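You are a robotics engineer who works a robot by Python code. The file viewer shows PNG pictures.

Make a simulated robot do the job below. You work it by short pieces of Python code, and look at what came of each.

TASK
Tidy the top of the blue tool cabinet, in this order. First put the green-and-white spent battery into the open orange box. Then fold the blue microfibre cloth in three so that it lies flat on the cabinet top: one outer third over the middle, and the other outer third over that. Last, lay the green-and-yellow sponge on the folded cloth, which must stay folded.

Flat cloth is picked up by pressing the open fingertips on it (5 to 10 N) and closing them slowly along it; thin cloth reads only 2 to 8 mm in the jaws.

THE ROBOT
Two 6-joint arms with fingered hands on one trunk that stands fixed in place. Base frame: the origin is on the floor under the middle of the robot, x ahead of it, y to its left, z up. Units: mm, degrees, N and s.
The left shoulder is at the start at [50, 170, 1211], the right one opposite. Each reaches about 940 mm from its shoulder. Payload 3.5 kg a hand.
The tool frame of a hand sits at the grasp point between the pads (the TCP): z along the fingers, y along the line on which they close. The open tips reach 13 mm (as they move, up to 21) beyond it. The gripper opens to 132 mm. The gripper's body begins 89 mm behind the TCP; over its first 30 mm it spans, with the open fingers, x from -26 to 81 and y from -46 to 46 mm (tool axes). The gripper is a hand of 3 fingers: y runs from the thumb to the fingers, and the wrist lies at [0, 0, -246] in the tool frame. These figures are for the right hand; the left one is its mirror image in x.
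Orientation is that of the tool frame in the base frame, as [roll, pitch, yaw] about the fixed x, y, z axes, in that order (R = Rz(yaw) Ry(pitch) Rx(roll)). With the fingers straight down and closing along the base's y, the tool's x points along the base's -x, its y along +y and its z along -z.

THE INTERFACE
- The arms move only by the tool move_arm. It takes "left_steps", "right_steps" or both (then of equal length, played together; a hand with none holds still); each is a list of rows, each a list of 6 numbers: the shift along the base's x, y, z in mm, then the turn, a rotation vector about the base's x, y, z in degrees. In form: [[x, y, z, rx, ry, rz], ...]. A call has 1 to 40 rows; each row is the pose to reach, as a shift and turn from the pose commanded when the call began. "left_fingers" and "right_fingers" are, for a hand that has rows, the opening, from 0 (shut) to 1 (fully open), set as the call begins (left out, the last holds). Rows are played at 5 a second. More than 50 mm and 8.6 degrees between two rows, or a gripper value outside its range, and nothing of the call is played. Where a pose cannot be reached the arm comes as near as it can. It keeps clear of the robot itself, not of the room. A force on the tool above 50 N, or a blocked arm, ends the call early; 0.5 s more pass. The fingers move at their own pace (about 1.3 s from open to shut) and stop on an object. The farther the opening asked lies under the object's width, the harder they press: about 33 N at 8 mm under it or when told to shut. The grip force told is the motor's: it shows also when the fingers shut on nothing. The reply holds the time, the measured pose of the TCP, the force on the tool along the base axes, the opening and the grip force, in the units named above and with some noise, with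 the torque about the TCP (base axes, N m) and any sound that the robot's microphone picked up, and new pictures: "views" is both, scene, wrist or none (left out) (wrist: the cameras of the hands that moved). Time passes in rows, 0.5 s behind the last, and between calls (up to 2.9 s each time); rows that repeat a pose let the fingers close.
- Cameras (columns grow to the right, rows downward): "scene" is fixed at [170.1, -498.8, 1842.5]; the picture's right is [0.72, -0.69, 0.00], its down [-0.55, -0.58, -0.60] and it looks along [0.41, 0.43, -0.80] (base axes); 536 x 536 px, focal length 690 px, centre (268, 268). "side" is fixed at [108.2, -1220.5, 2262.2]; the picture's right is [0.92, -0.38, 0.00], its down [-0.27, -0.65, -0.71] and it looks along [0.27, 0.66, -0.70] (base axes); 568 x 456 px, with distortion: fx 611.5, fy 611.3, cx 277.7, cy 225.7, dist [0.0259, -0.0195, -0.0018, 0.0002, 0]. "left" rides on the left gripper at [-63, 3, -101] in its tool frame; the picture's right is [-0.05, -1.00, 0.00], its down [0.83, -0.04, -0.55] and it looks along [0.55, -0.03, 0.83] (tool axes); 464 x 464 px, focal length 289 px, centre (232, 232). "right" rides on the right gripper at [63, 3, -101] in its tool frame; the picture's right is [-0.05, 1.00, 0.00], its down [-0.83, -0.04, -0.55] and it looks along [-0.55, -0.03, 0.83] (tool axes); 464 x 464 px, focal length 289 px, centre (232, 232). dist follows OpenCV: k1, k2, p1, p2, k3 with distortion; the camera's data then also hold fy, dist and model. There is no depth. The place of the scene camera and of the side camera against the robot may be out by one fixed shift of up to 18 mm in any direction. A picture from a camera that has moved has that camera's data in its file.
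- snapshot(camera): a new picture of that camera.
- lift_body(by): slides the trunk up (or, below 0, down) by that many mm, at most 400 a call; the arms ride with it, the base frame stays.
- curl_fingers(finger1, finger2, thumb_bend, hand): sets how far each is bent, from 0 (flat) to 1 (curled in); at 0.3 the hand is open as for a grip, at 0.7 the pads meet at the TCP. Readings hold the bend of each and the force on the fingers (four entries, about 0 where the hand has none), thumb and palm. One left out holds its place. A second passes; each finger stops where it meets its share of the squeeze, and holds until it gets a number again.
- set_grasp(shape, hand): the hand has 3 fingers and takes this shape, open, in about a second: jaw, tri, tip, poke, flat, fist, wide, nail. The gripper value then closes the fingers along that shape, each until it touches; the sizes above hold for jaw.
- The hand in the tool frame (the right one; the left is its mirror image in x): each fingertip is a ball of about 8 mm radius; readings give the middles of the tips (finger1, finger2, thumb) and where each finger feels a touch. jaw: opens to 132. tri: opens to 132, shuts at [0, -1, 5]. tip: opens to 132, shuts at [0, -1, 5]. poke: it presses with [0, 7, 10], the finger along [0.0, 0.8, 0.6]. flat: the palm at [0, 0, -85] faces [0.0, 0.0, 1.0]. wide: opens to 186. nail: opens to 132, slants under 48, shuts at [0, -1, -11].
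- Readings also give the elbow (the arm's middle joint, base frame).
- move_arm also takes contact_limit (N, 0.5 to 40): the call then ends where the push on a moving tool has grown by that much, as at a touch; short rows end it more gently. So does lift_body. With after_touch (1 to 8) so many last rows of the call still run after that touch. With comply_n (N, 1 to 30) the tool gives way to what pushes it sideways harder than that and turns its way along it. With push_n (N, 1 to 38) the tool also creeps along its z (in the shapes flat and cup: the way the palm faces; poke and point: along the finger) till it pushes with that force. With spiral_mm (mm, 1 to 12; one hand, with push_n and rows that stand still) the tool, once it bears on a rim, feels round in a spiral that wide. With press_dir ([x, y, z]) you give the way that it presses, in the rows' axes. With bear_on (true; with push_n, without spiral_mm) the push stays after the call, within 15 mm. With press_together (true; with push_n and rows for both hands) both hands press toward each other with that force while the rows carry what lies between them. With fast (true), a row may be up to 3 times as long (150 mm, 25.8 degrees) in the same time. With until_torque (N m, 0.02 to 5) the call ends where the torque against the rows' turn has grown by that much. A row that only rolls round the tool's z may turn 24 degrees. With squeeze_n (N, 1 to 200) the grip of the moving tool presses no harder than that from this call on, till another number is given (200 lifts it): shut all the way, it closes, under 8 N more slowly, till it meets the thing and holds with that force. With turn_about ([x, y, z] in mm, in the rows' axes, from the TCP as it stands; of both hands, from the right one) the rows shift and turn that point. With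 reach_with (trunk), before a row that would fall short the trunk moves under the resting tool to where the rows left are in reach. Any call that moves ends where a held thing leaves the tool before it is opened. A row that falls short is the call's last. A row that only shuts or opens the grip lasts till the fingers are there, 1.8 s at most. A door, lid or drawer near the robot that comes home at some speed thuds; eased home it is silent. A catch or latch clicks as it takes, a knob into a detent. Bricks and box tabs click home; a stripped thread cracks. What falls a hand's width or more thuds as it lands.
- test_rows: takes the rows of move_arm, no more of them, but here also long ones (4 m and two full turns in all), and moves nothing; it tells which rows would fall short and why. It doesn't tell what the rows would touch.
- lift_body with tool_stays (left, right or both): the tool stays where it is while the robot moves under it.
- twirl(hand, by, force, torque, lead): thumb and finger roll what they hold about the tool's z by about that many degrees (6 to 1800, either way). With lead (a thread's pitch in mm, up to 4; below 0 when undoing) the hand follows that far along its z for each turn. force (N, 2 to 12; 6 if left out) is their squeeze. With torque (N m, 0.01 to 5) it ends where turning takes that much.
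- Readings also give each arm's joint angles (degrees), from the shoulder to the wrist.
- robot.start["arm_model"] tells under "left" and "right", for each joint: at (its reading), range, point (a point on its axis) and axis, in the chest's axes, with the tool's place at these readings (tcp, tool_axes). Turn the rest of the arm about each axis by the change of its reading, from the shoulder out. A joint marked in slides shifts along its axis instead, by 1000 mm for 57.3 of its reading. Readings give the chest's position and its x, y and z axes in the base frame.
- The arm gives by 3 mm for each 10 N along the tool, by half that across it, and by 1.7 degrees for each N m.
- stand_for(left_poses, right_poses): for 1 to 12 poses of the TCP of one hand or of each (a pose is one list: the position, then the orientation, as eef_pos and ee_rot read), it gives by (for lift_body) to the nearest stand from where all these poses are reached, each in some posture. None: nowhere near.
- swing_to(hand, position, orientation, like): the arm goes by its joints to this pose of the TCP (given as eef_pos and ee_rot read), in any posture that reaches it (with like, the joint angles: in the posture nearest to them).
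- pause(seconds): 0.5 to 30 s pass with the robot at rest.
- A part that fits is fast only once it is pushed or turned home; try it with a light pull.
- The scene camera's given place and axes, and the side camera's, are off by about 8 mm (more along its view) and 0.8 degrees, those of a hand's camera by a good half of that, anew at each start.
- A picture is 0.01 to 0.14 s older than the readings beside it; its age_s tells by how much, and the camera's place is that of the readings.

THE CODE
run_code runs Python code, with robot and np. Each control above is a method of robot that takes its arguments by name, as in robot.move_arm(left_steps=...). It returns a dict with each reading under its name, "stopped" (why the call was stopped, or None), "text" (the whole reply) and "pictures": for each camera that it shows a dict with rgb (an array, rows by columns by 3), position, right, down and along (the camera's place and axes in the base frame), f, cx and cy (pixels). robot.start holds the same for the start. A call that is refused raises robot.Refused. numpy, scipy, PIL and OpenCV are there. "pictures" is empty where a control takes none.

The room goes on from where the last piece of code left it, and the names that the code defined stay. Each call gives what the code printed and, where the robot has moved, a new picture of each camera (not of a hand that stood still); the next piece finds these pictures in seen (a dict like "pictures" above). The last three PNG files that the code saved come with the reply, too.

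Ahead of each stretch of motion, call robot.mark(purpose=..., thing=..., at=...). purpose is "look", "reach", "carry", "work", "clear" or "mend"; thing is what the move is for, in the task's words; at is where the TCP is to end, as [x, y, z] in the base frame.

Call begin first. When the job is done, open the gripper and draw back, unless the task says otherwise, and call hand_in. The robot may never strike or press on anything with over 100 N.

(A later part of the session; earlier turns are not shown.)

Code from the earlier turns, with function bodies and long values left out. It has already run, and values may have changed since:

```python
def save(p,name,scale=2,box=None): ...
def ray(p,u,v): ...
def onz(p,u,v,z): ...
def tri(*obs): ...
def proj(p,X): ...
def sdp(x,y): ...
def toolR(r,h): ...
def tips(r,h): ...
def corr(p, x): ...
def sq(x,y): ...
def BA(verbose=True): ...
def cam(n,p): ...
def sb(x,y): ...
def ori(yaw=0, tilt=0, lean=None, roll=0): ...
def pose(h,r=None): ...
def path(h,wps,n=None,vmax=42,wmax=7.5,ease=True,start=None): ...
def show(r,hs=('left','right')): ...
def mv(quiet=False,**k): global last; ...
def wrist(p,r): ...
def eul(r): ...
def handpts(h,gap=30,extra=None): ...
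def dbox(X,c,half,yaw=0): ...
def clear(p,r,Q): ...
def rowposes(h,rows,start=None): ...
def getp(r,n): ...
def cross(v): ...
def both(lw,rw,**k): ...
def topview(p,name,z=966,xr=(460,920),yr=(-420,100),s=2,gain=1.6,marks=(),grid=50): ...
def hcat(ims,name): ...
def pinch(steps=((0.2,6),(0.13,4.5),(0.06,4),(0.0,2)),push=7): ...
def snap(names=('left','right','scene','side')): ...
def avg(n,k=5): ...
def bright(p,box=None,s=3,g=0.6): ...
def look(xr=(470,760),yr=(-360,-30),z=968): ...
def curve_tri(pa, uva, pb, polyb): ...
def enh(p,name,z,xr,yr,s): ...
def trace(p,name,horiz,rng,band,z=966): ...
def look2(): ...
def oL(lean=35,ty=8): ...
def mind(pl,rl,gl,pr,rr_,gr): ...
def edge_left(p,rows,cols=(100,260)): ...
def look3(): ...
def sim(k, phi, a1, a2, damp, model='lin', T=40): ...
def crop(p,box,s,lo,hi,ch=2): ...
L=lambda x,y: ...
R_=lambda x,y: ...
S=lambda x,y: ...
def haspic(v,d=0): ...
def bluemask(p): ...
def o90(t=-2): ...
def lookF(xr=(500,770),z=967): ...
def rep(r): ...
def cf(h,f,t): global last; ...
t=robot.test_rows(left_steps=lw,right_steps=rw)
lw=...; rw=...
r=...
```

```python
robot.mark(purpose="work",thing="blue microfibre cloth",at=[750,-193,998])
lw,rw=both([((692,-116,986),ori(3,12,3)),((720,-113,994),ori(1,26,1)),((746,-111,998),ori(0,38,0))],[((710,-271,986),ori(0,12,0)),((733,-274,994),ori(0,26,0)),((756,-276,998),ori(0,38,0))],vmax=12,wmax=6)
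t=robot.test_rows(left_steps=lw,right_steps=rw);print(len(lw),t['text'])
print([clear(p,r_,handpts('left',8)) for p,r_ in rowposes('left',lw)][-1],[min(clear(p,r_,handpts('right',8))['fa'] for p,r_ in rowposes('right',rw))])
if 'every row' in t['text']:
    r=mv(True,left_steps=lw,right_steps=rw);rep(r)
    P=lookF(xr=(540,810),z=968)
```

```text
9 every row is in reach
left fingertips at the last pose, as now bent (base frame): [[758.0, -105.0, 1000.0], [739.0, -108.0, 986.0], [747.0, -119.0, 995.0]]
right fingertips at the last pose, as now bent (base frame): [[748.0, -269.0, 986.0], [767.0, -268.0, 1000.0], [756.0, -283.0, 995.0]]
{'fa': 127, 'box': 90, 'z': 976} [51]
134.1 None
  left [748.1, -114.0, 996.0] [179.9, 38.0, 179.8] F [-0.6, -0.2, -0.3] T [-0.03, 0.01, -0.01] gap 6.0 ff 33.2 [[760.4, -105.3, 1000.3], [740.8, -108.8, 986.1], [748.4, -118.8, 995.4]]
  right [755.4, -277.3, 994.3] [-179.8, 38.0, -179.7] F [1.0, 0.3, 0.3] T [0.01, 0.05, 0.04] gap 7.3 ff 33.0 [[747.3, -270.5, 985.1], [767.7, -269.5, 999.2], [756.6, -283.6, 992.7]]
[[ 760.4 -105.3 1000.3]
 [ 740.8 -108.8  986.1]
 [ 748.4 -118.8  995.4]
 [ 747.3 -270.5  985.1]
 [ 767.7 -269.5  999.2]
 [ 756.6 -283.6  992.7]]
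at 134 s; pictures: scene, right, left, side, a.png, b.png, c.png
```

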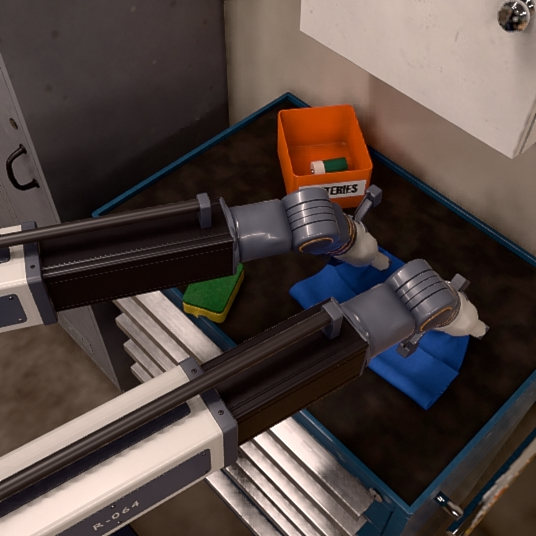

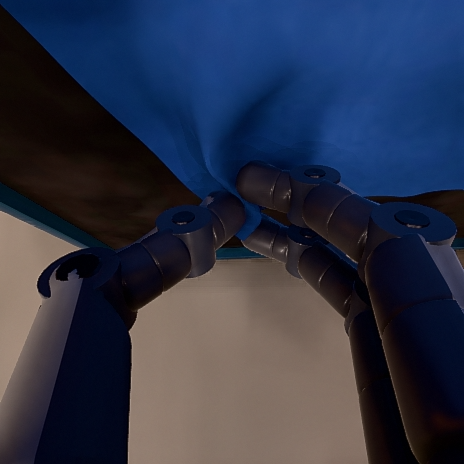

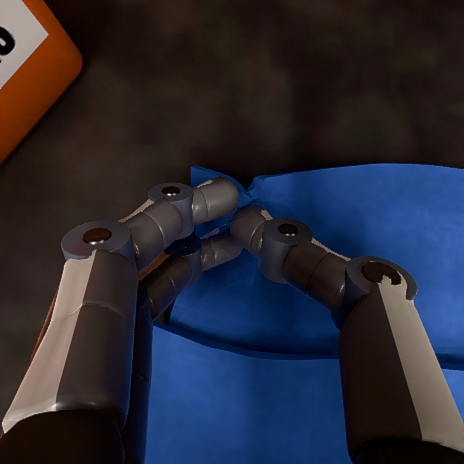

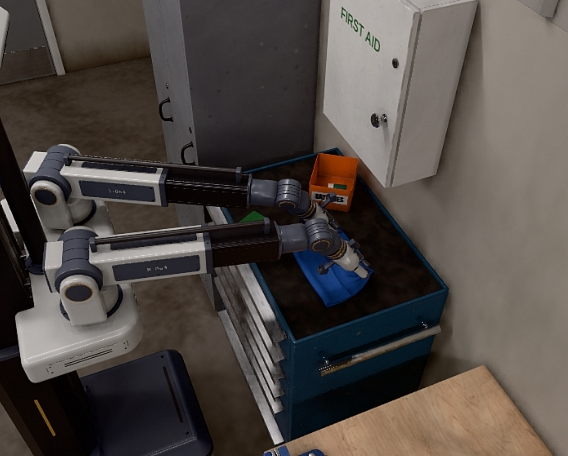

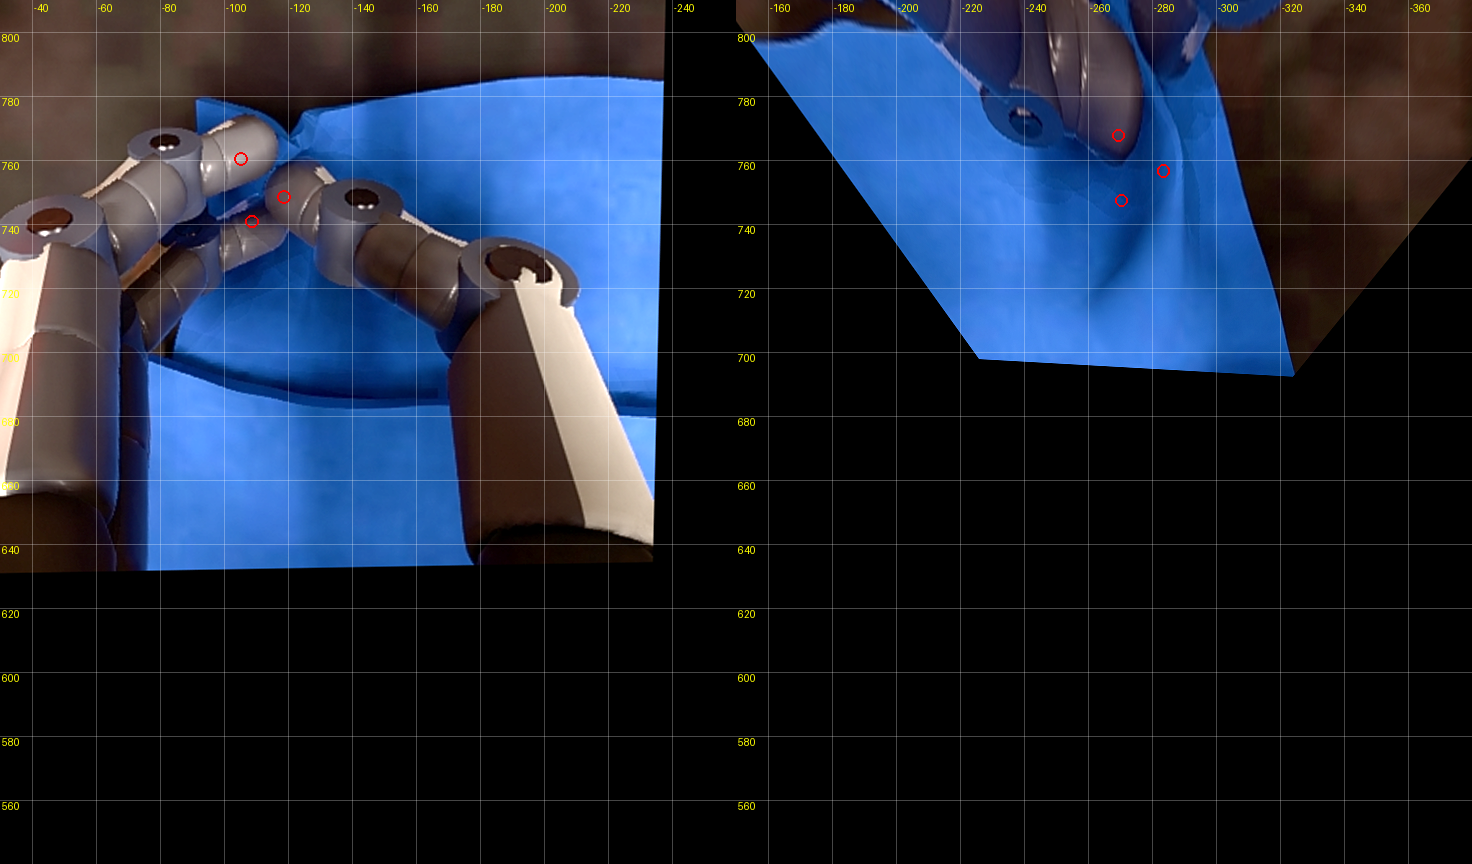

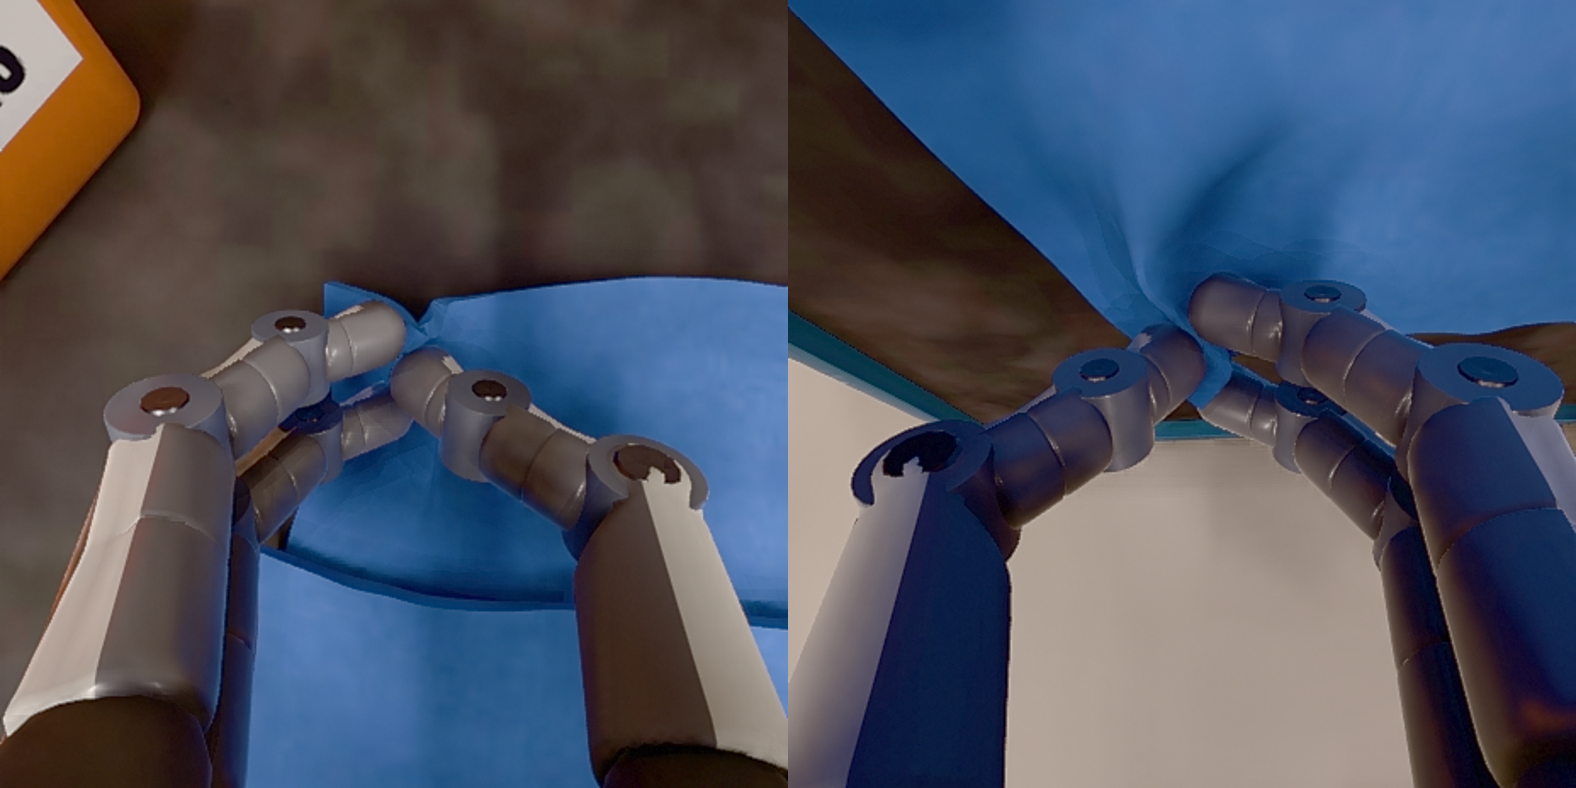

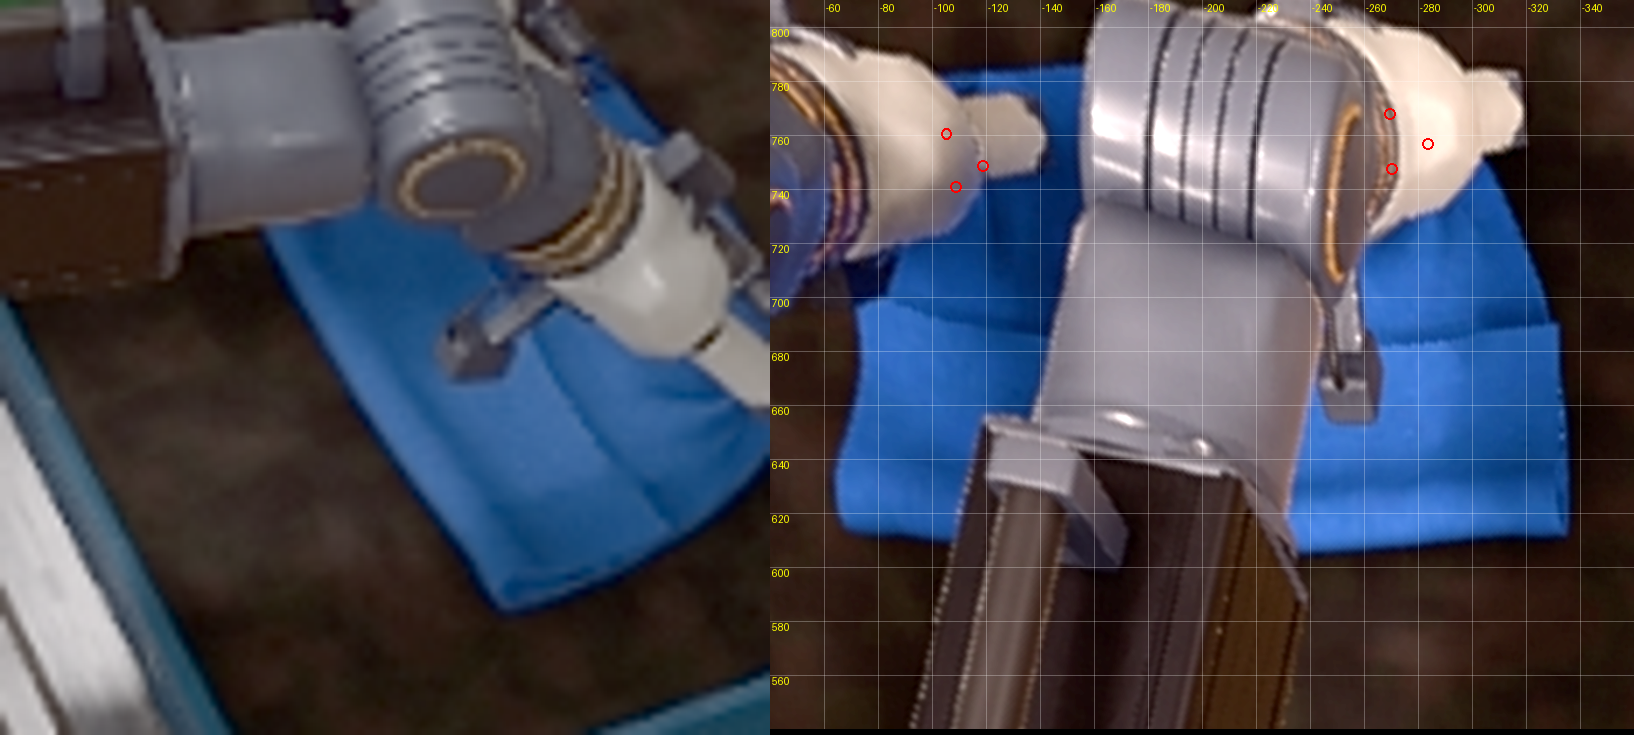

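```python
robot.mark(purpose="work",thing="blue microfibre cloth",at=[664,-194,1007])
lw,rw=both([((735,-112,1010),ori(0,45,0)),((712,-111,1020),ori(0,51,0)),((690,-111,1019),ori(0,56,0)),((668,-111,1008),ori(0,60,0))],
           [((742,-277,1012),ori(0,43,0)),((716,-277,1025),ori(0,47,0)),((689,-277,1024),ori(0,50,0)),((662,-277,1010),ori(3,52,3))],vmax=12,wmax=5)
t=robot.test_rows(left_steps=lw,right_steps=rw);print(len(lw),t['text'])
def look4():
    P={n:avg(n,5) for n in('left','right','scene','side')}
    hcat([bright(P['left'],(100,100,464,464),2,0.55),bright(P['right'],(40,0,464,300),2,0.55)],'a.png')
    hcat([bright(P['scene'],(280,235,470,420),5,0.6)],'b.png')
    hcat([bright(P['side'],(280,220,380,315),7,0.6),topview(P['scene'],'scene',z=970,xr=(560,760),yr=(-360,-30),s=2.8,grid=20)],'c.png')
    return P
if 'every row' in t['text']:
    r=mv(True,left_steps=lw,right_steps=rw);rep(r)
    P=look4()
```

```text
11 every row is in reach
left fingertips at the last pose, as now bent (base frame): [[675.0, -103.0, 1016.0], [663.0, -106.0, 996.0], [667.0, -116.0, 1007.0]]
right fingertips at the last pose, as now bent (base frame): [[657.0, -269.0, 1000.0], [672.0, -267.0, 1019.0], [663.0, -281.0, 1010.0]]
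137.0 None
  left [666.7, -110.6, 1007.8] [-179.7, 59.7, -180.0] F [-0.7, 0.3, -0.1] T [-0.01, 0.0, -0.02] gap 5.9 ff 33.6 [[676.6, -101.9, 1016.3], [663.6, -105.4, 995.8], [667.2, -115.4, 1007.4]]
  right [662.2, -275.1, 1011.9] [179.6, 52.2, -177.3] F [-0.6, -0.1, 0.3] T [-0.02, 0.02, -0.04] gap 7.1 ff 32.9 [[656.3, -268.5, 1001.0], [671.4, -267.1, 1019.4], [664.0, -281.3, 1010.6]]
at 145 s; pictures: scene, right, left, side, a.png, b.png, c.png
```

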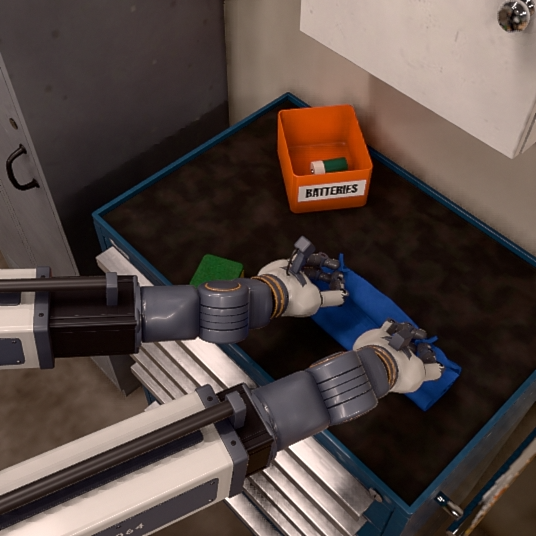

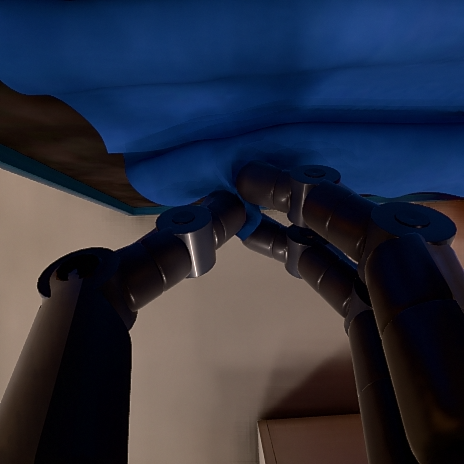

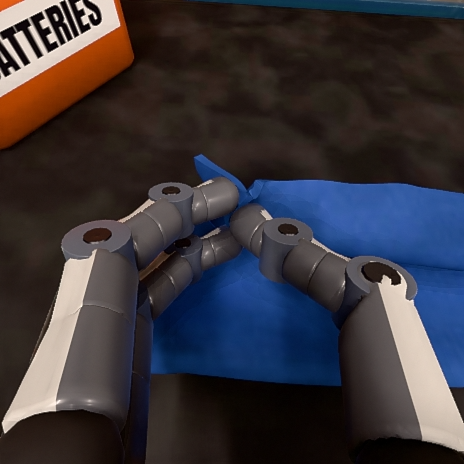

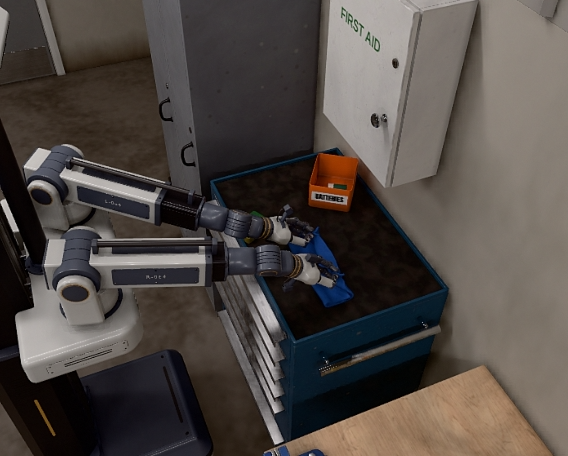

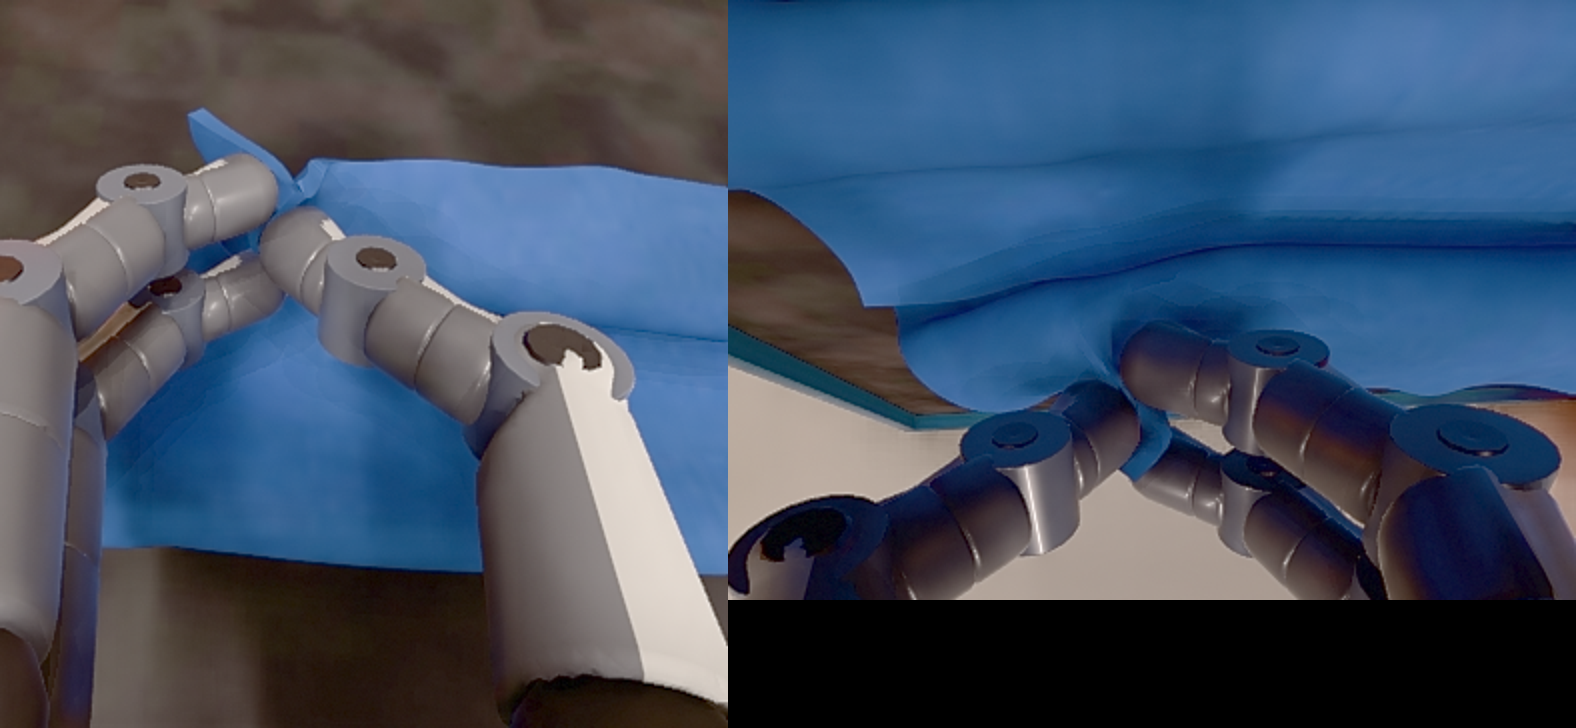

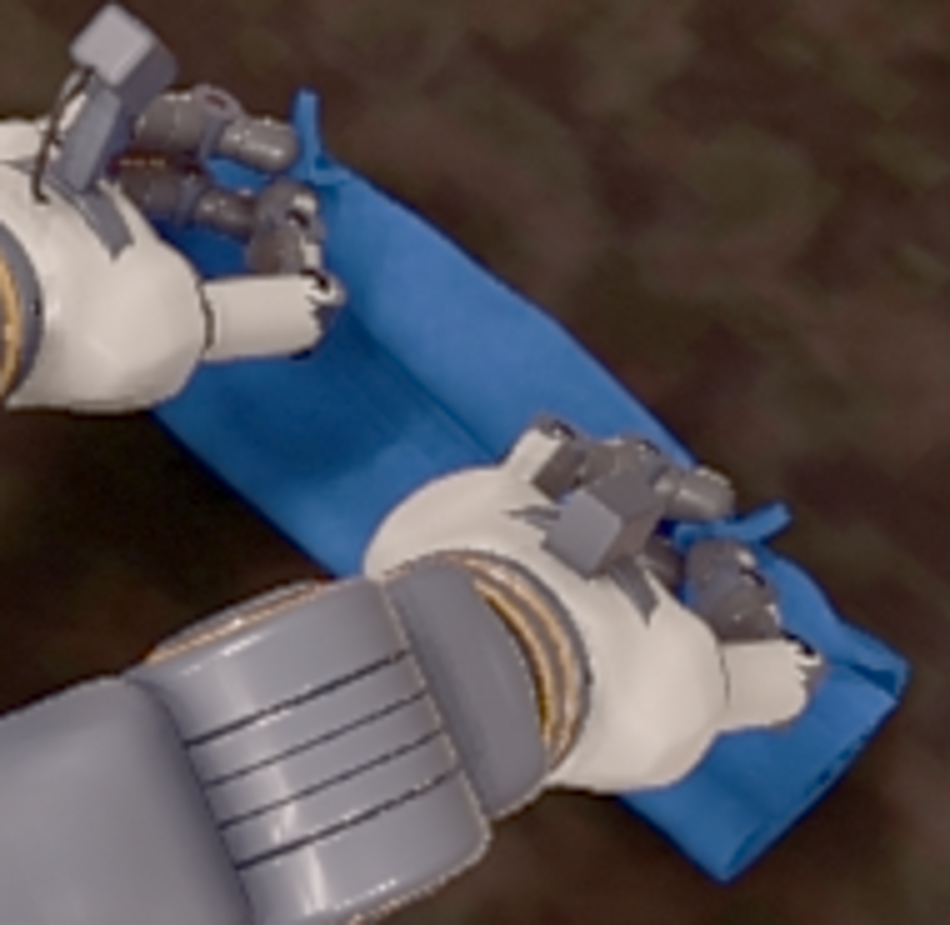

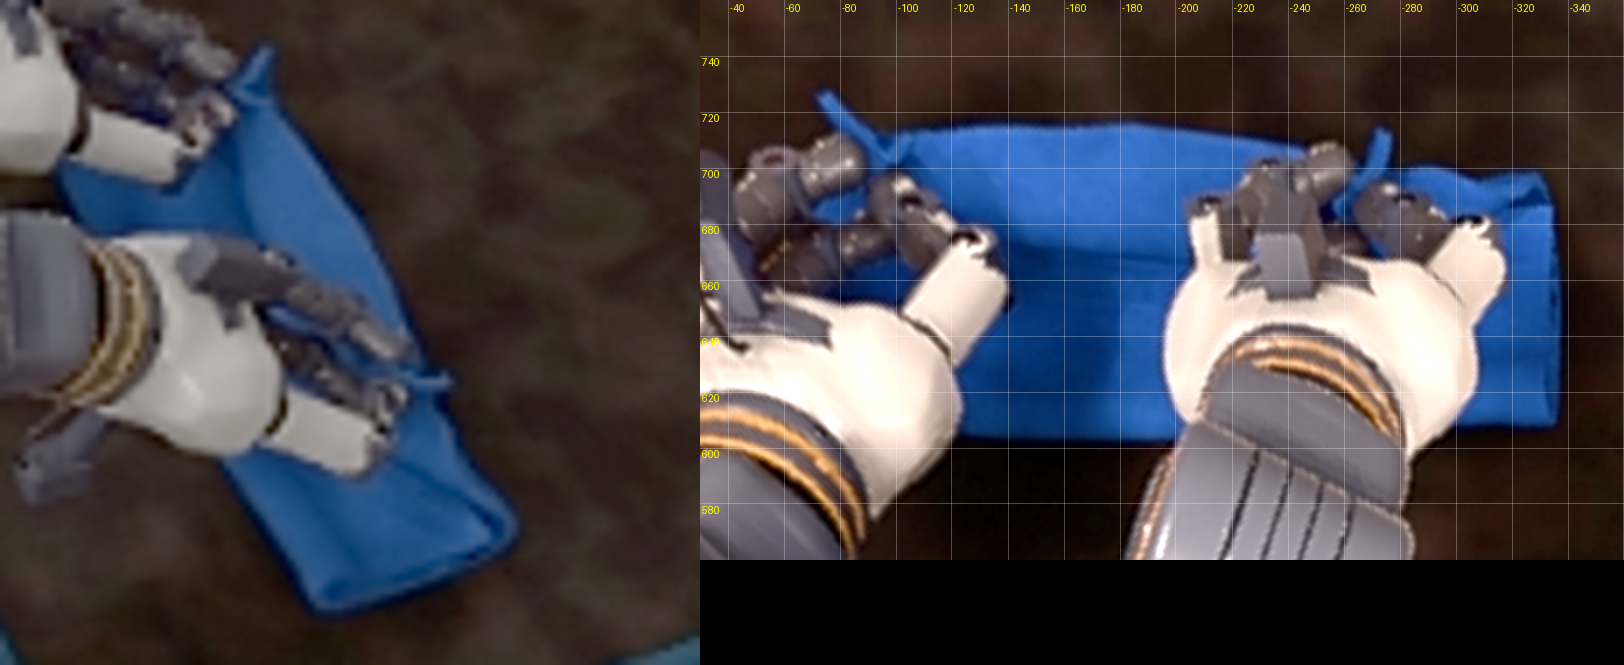

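```python
robot.mark(purpose="work",thing="blue microfibre cloth",at=[648,-194,1002])
lw,rw=both([((653,-110,1001),ori(0,61,0))],[((644,-277,1003),ori(10,52,10))],vmax=7,wmax=3)
t=robot.test_rows(left_steps=lw,right_steps=rw);print(len(lw),t['text'])
print([clear(p,r_,handpts('left',8)) for p,r_ in rowposes('left',lw)][-1],[clear(p,r_,handpts('right',8)) for p,r_ in rowposes('right',rw)][-1])
def look4():
    P={n:robot.snapshot(camera=n)['pictures'][n] for n in('left','right','scene','side')}
    hcat([bright(P['left'],(100,100,464,464),2,0.55),bright(P['right'],(40,0,464,300),2,0.55)],'a.png')
    hcat([bright(P['scene'],(280,235,470,420),5,0.6)],'b.png')
    hcat([bright(P['side'],(280,220,380,315),7,0.6),topview(P['scene'],'scene',z=970,xr=(560,760),yr=(-360,-30),s=2.8,grid=20)],'c.png')
    return P
if 'every row' in t['text']:
    r=mv(True,left_steps=lw,right_steps=rw);rep(r)
    P=look4()
```

```text
4 every row is in reach
left fingertips at the last pose, as now bent (base frame): [[661.0, -102.0, 1010.0], [650.0, -105.0, 989.0], [654.0, -115.0, 1000.0]]
right fingertips at the last pose, as now bent (base frame): [[638.0, -271.0, 991.0], [653.0, -269.0, 1010.0], [646.0, -283.0, 1002.0]]
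{'fa': 230, 'box': 147, 'z': 977} {'fa': 271, 'box': 288, 'z': 979}
147.3 None
  left [653.2, -109.8, 1000.4] [180.0, 61.0, -179.4] F [1.1, 0.5, 0.2] T [-0.03, -0.02, 0.02] gap 5.9 ff 33.0 [[662.7, -101.0, 1009.1], [650.3, -104.6, 988.4], [653.8, -114.6, 1000.0]]
  right [644.6, -276.6, 1001.9] [-179.9, 52.0, -169.9] F [-0.6, 0.3, -0.8] T [0.01, 0.0, -0.03] gap 7.0 ff 33.3 [[637.9, -270.8, 991.0], [652.8, -267.5, 1009.3], [647.2, -282.5, 1000.6]]
at 147 s; pictures: scene, right, left, side, a.png, b.png, c.png
```

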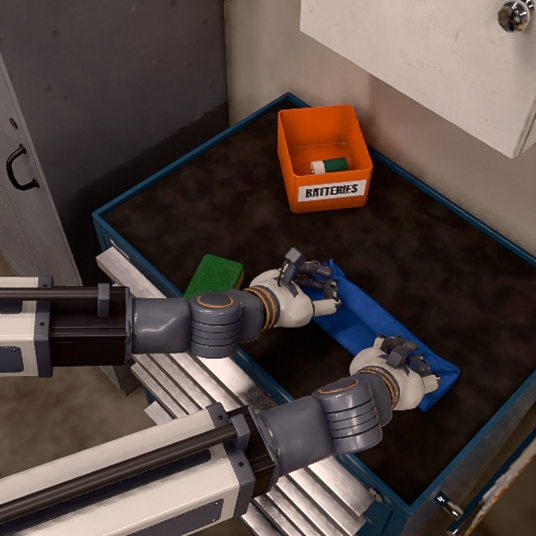

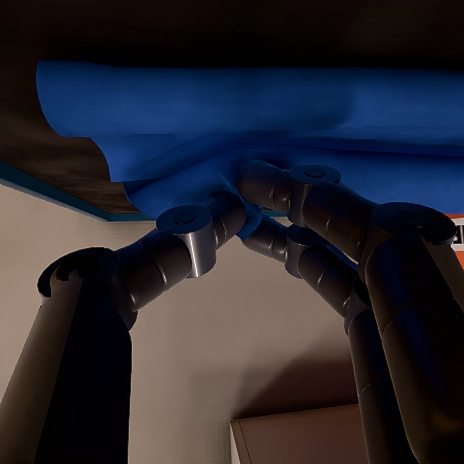

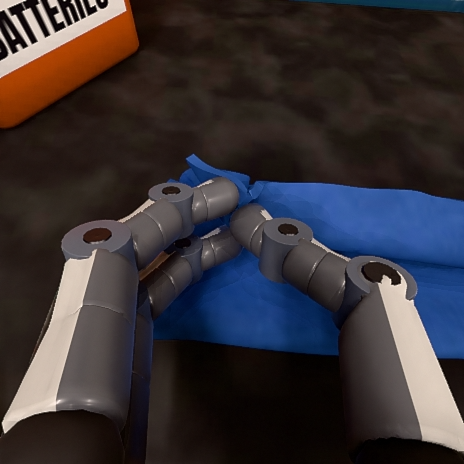

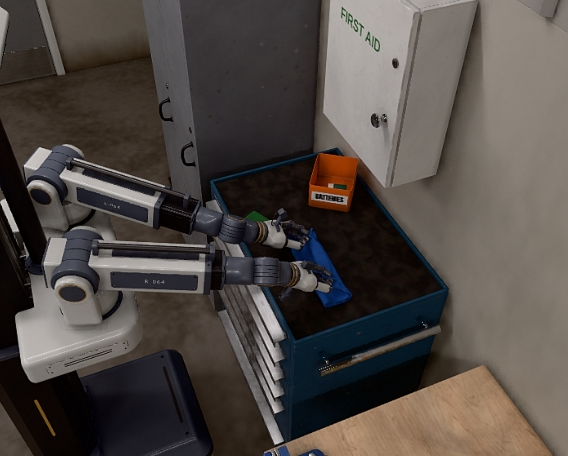

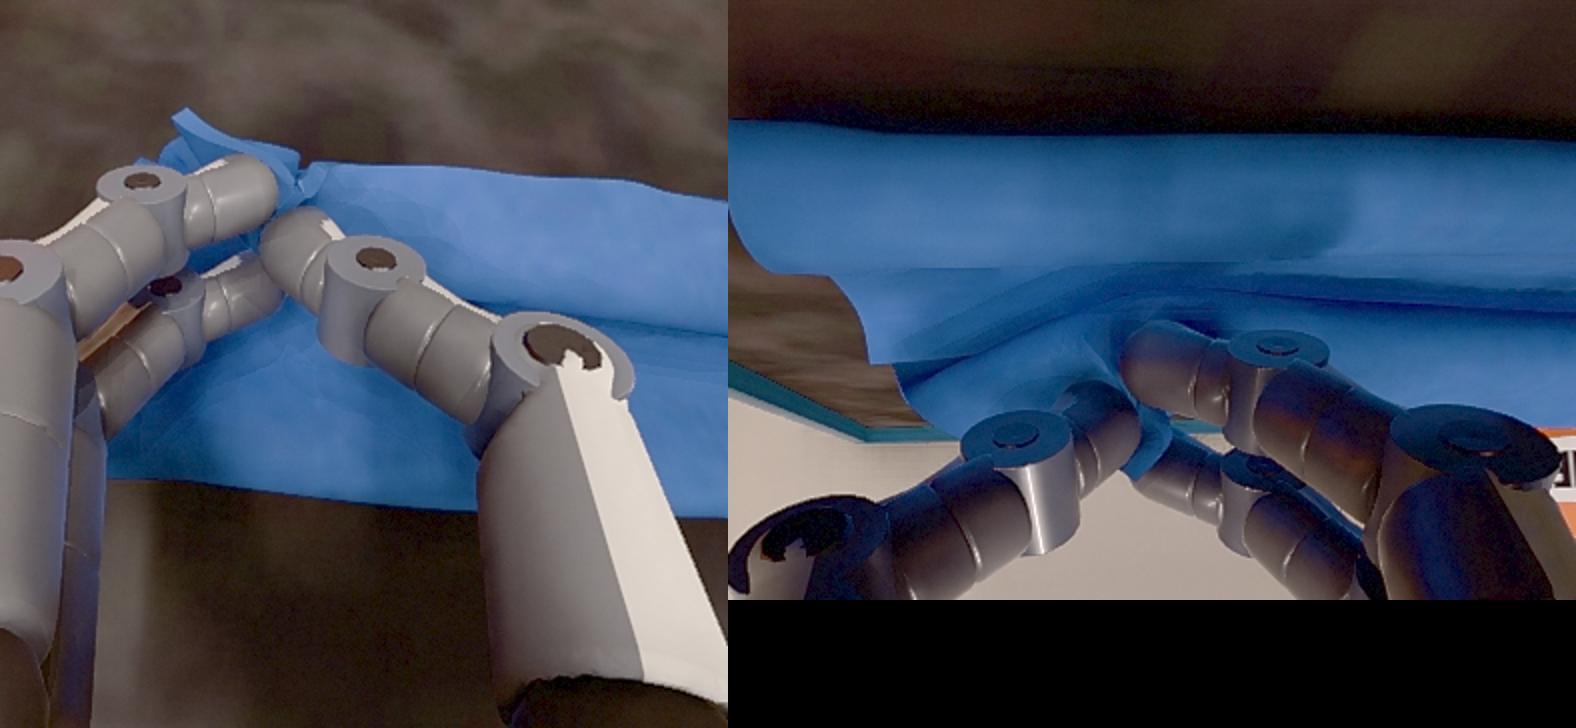

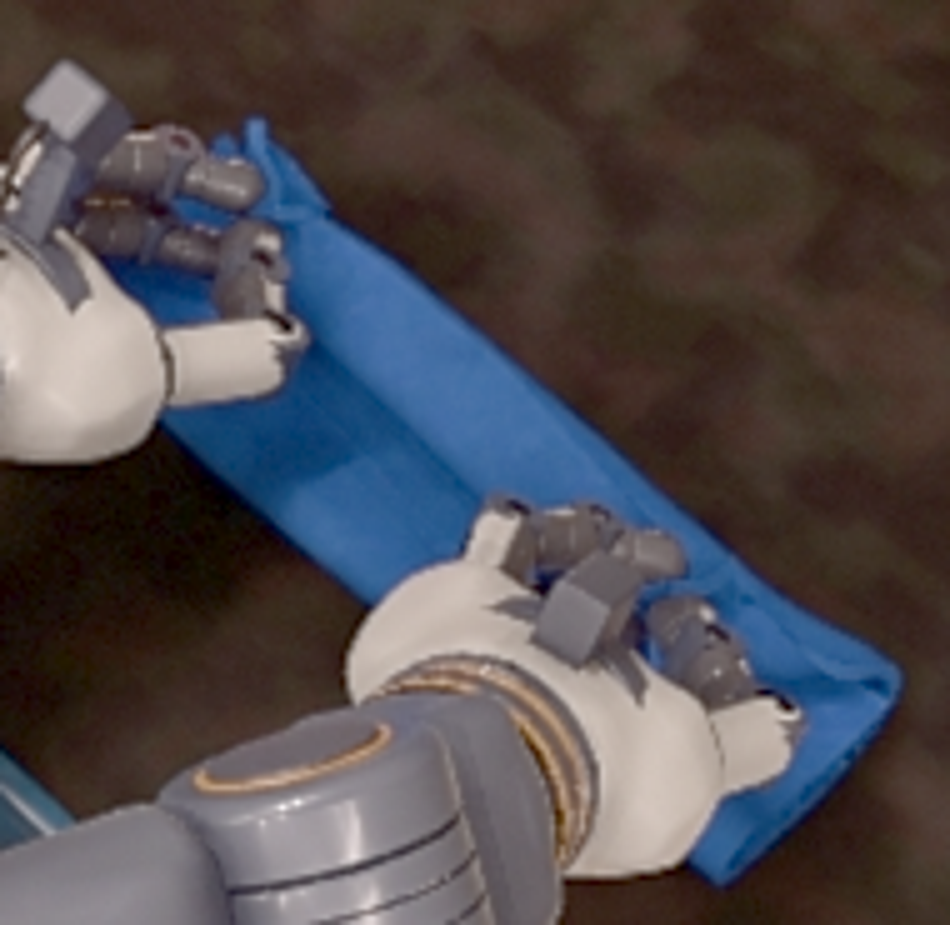

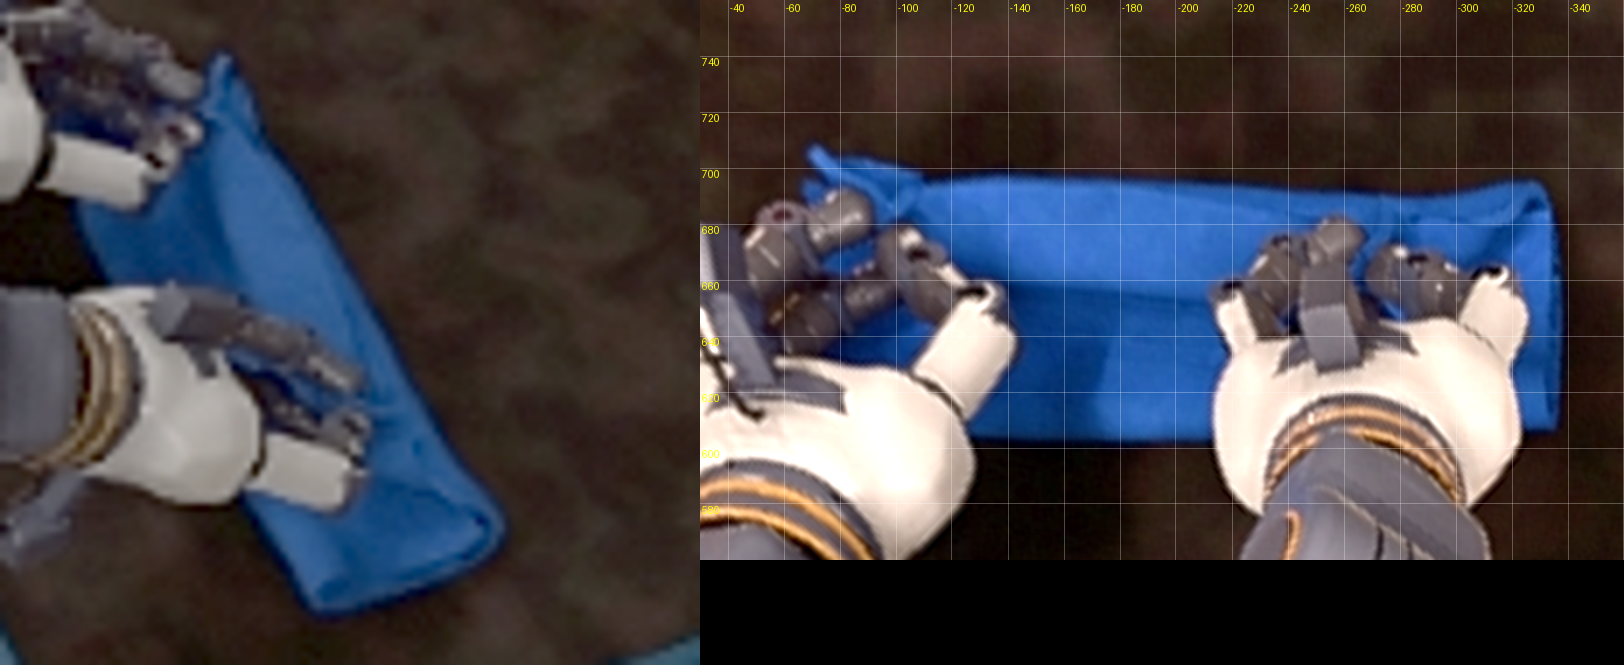

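```python
robot.mark(purpose="clear",thing="blue microfibre cloth",at=[588,-283,1035])
rw=path('right',[((630,-278,1005),ori(10,48,10)),((606,-280,1014),ori(9,39,9)),((588,-283,1035),ori(6,26,6))],vmax=14,wmax=6,ease=False)
t=robot.test_rows(right_steps=rw);print(len(rw),t['text'])
print([clear(p,r_,handpts('right',40))['z'] for p,r_ in rowposes('right',rw)])
if 'every row' in t['text']:
    r=mv(True,right_steps=rw,right_fingers=0.32);rep(r)
    P=look4()
```

```text
6 every row is in reach
right fingertips at the last pose, as now bent (base frame): [[577.0, -278.0, 1027.0], [599.0, -275.0, 1038.0], [589.0, -290.0, 1034.0]]
[981, 985, 989, 996, 1004, 1014]
148.9 None
  left [653.4, -109.7, 1000.4] [180.0, 61.0, -179.4] F [-0.8, -0.7, 0.1] T [0.04, -0.01, 0.02] gap 5.9 ff 33.2 [[662.9, -100.9, 1009.1], [650.5, -104.5, 988.4], [654.0, -114.5, 1000.0]]
  right [587.5, -283.6, 1036.2] [179.9, 26.0, -173.9] F [0.6, -0.5, 0.8] T [-0.01, 0.02, 0.01] gap 43.1 ff 0.0 [[575.9, -256.0, 1026.9], [598.3, -252.2, 1037.6], [593.1, -315.0, 1033.2]]
at 149 s; pictures: scene, right, side, a.png, b.png, c.png
```

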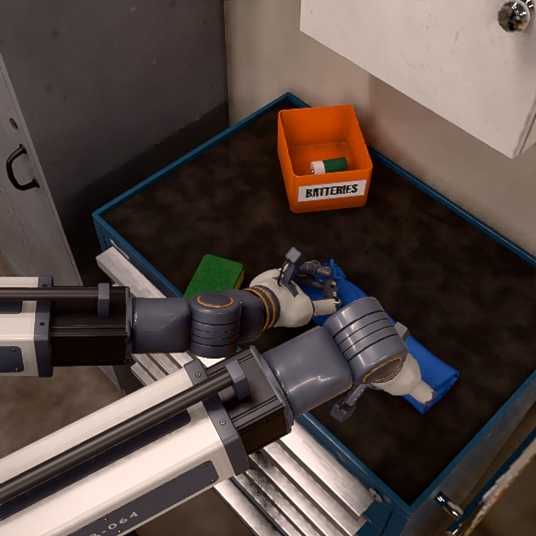

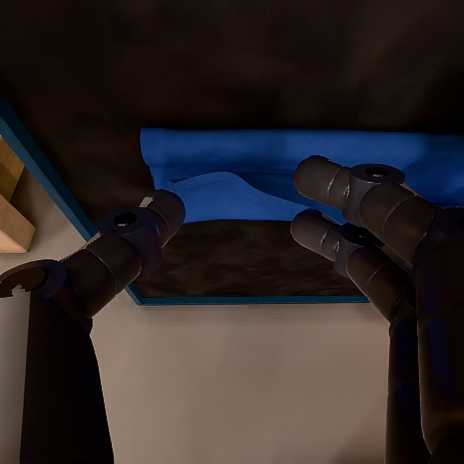

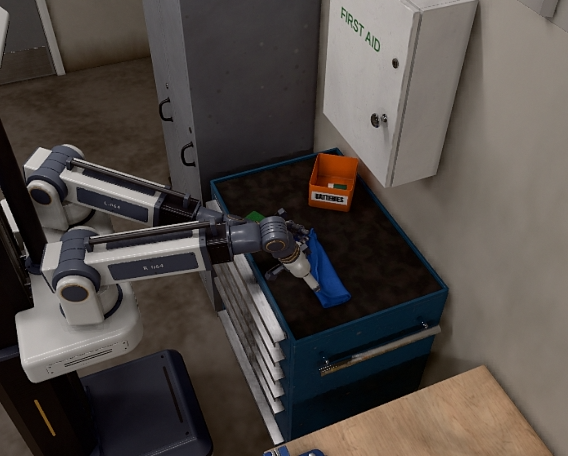

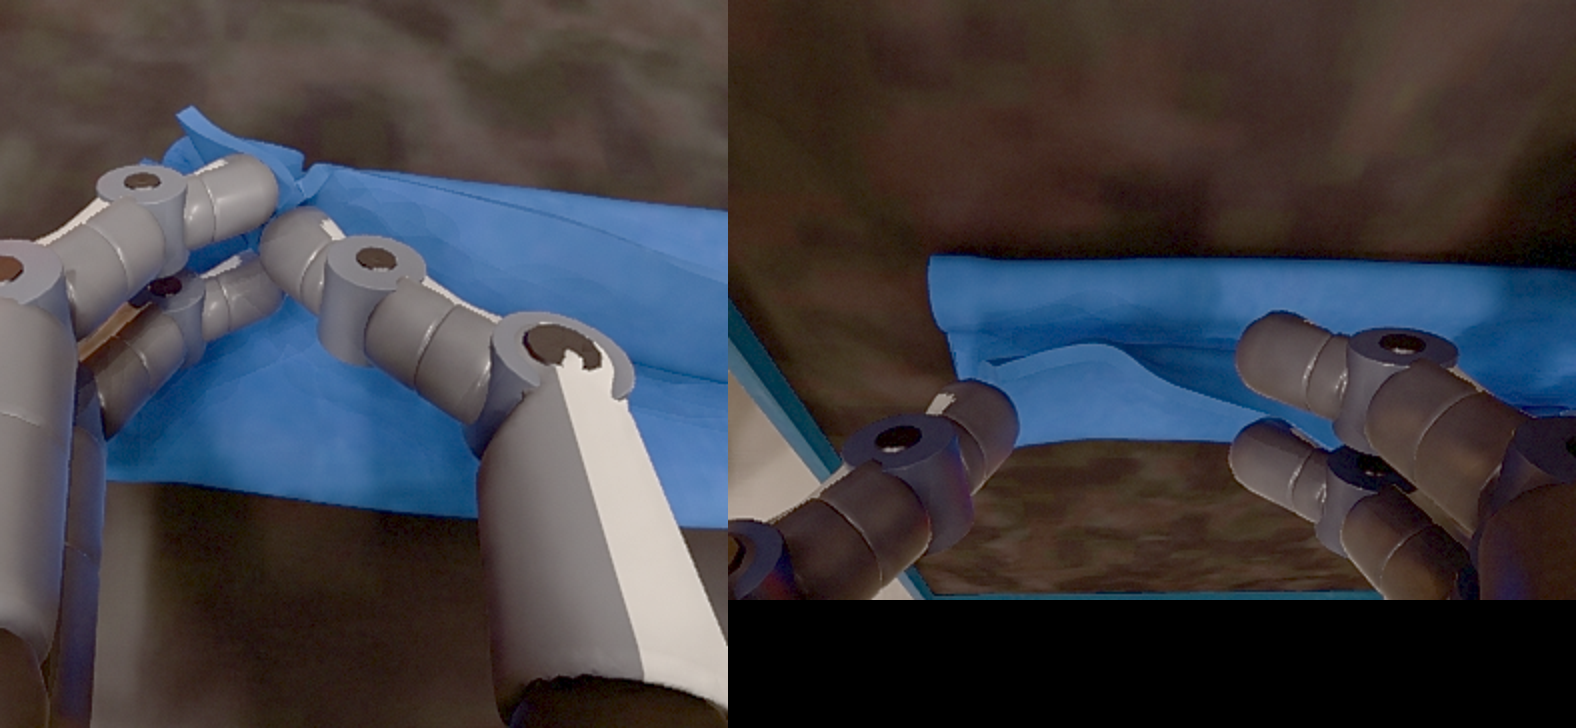

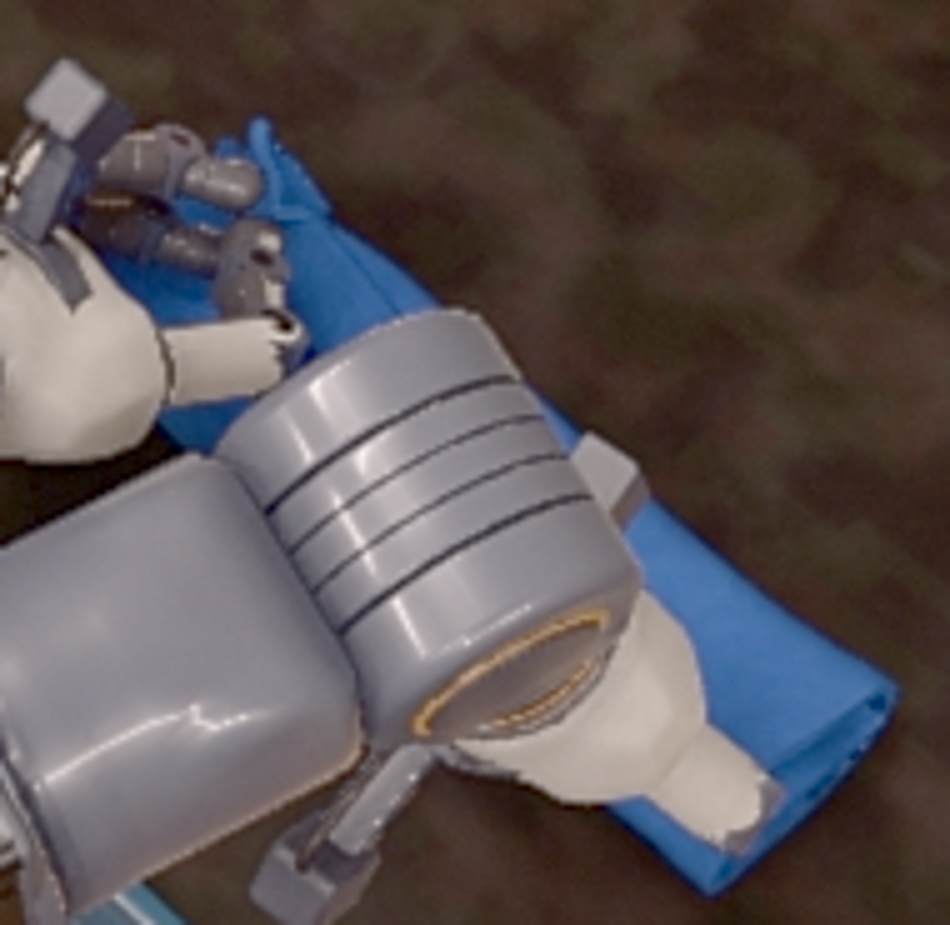

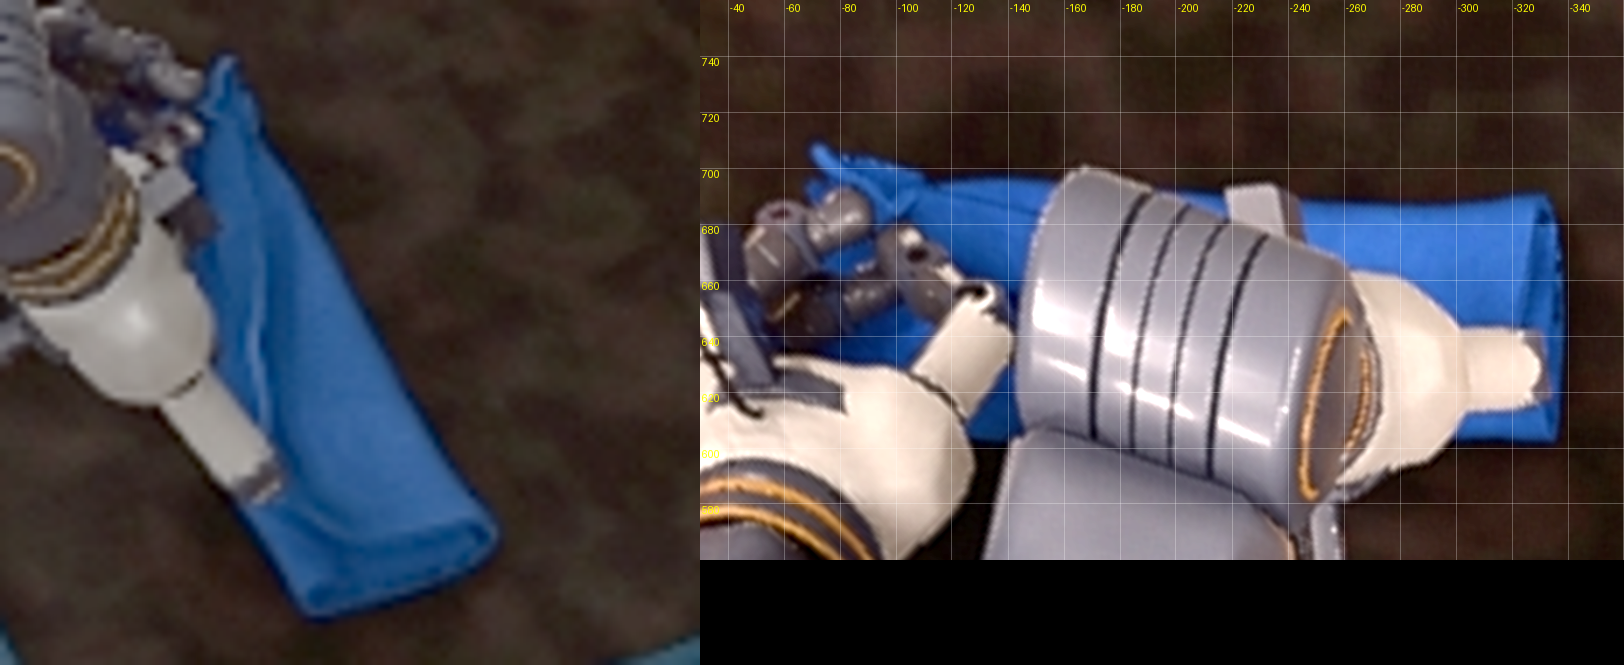

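```python
robot.mark(purpose="clear",thing="blue microfibre cloth",at=[590,-100,1036])
lw=path('left',[((638,-108,1003),ori(0,59,0)),((612,-105,1012),ori(0,52,0)),((590,-100,1036),ori(0,38,0))],vmax=14,wmax=6,ease=False)
t=robot.test_rows(left_steps=lw);print(len(lw),t['text'])
print([clear(p,r_,handpts('left',40))['z'] for p,r_ in rowposes('left',lw)])
pr,rr=pose('right');print([mind(p,r_,40,pr,rr,43) for p,r_ in rowposes('left',lw)])
if 'every row' in t['text']:
    r=mv(True,left_steps=lw,left_fingers=0.32);rep(r)
    P=look4()
    hcat([bright(P['left'],(100,0,464,330),2,0.55),bright(P['right'],(100,80,464,300),2,0.55)],'a.png')
```

```text
6 every row is in reach
left fingertips at the last pose, as now bent (base frame): [[601.0, -93.0, 1041.0], [582.0, -96.0, 1026.0], [590.0, -106.0, 1035.0]]
[979, 982, 986, 993, 1002, 1014]
[71, 70, 70, 71, 72, 72]
150.8 None
  left [589.8, -101.4, 1035.7] [-180.0, 38.0, 179.8] F [0.5, -0.4, 0.4] T [0.02, 0.03, 0.01] gap 43.1 ff 0.2 [[602.5, -72.2, 1039.2], [583.5, -72.6, 1024.0], [592.3, -132.3, 1032.4]]
  right [587.7, -283.5, 1036.0] [-180.0, 26.2, -173.9] F [-0.1, -0.6, -0.5] T [-0.02, 0.03, -0.02] gap 43.1 ff 0.1 [[576.1, -255.9, 1026.7], [598.6, -252.1, 1037.4], [593.3, -314.9, 1033.1]]
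at 151 s; pictures: scene, left, side, b.png, c.png, a.png
```

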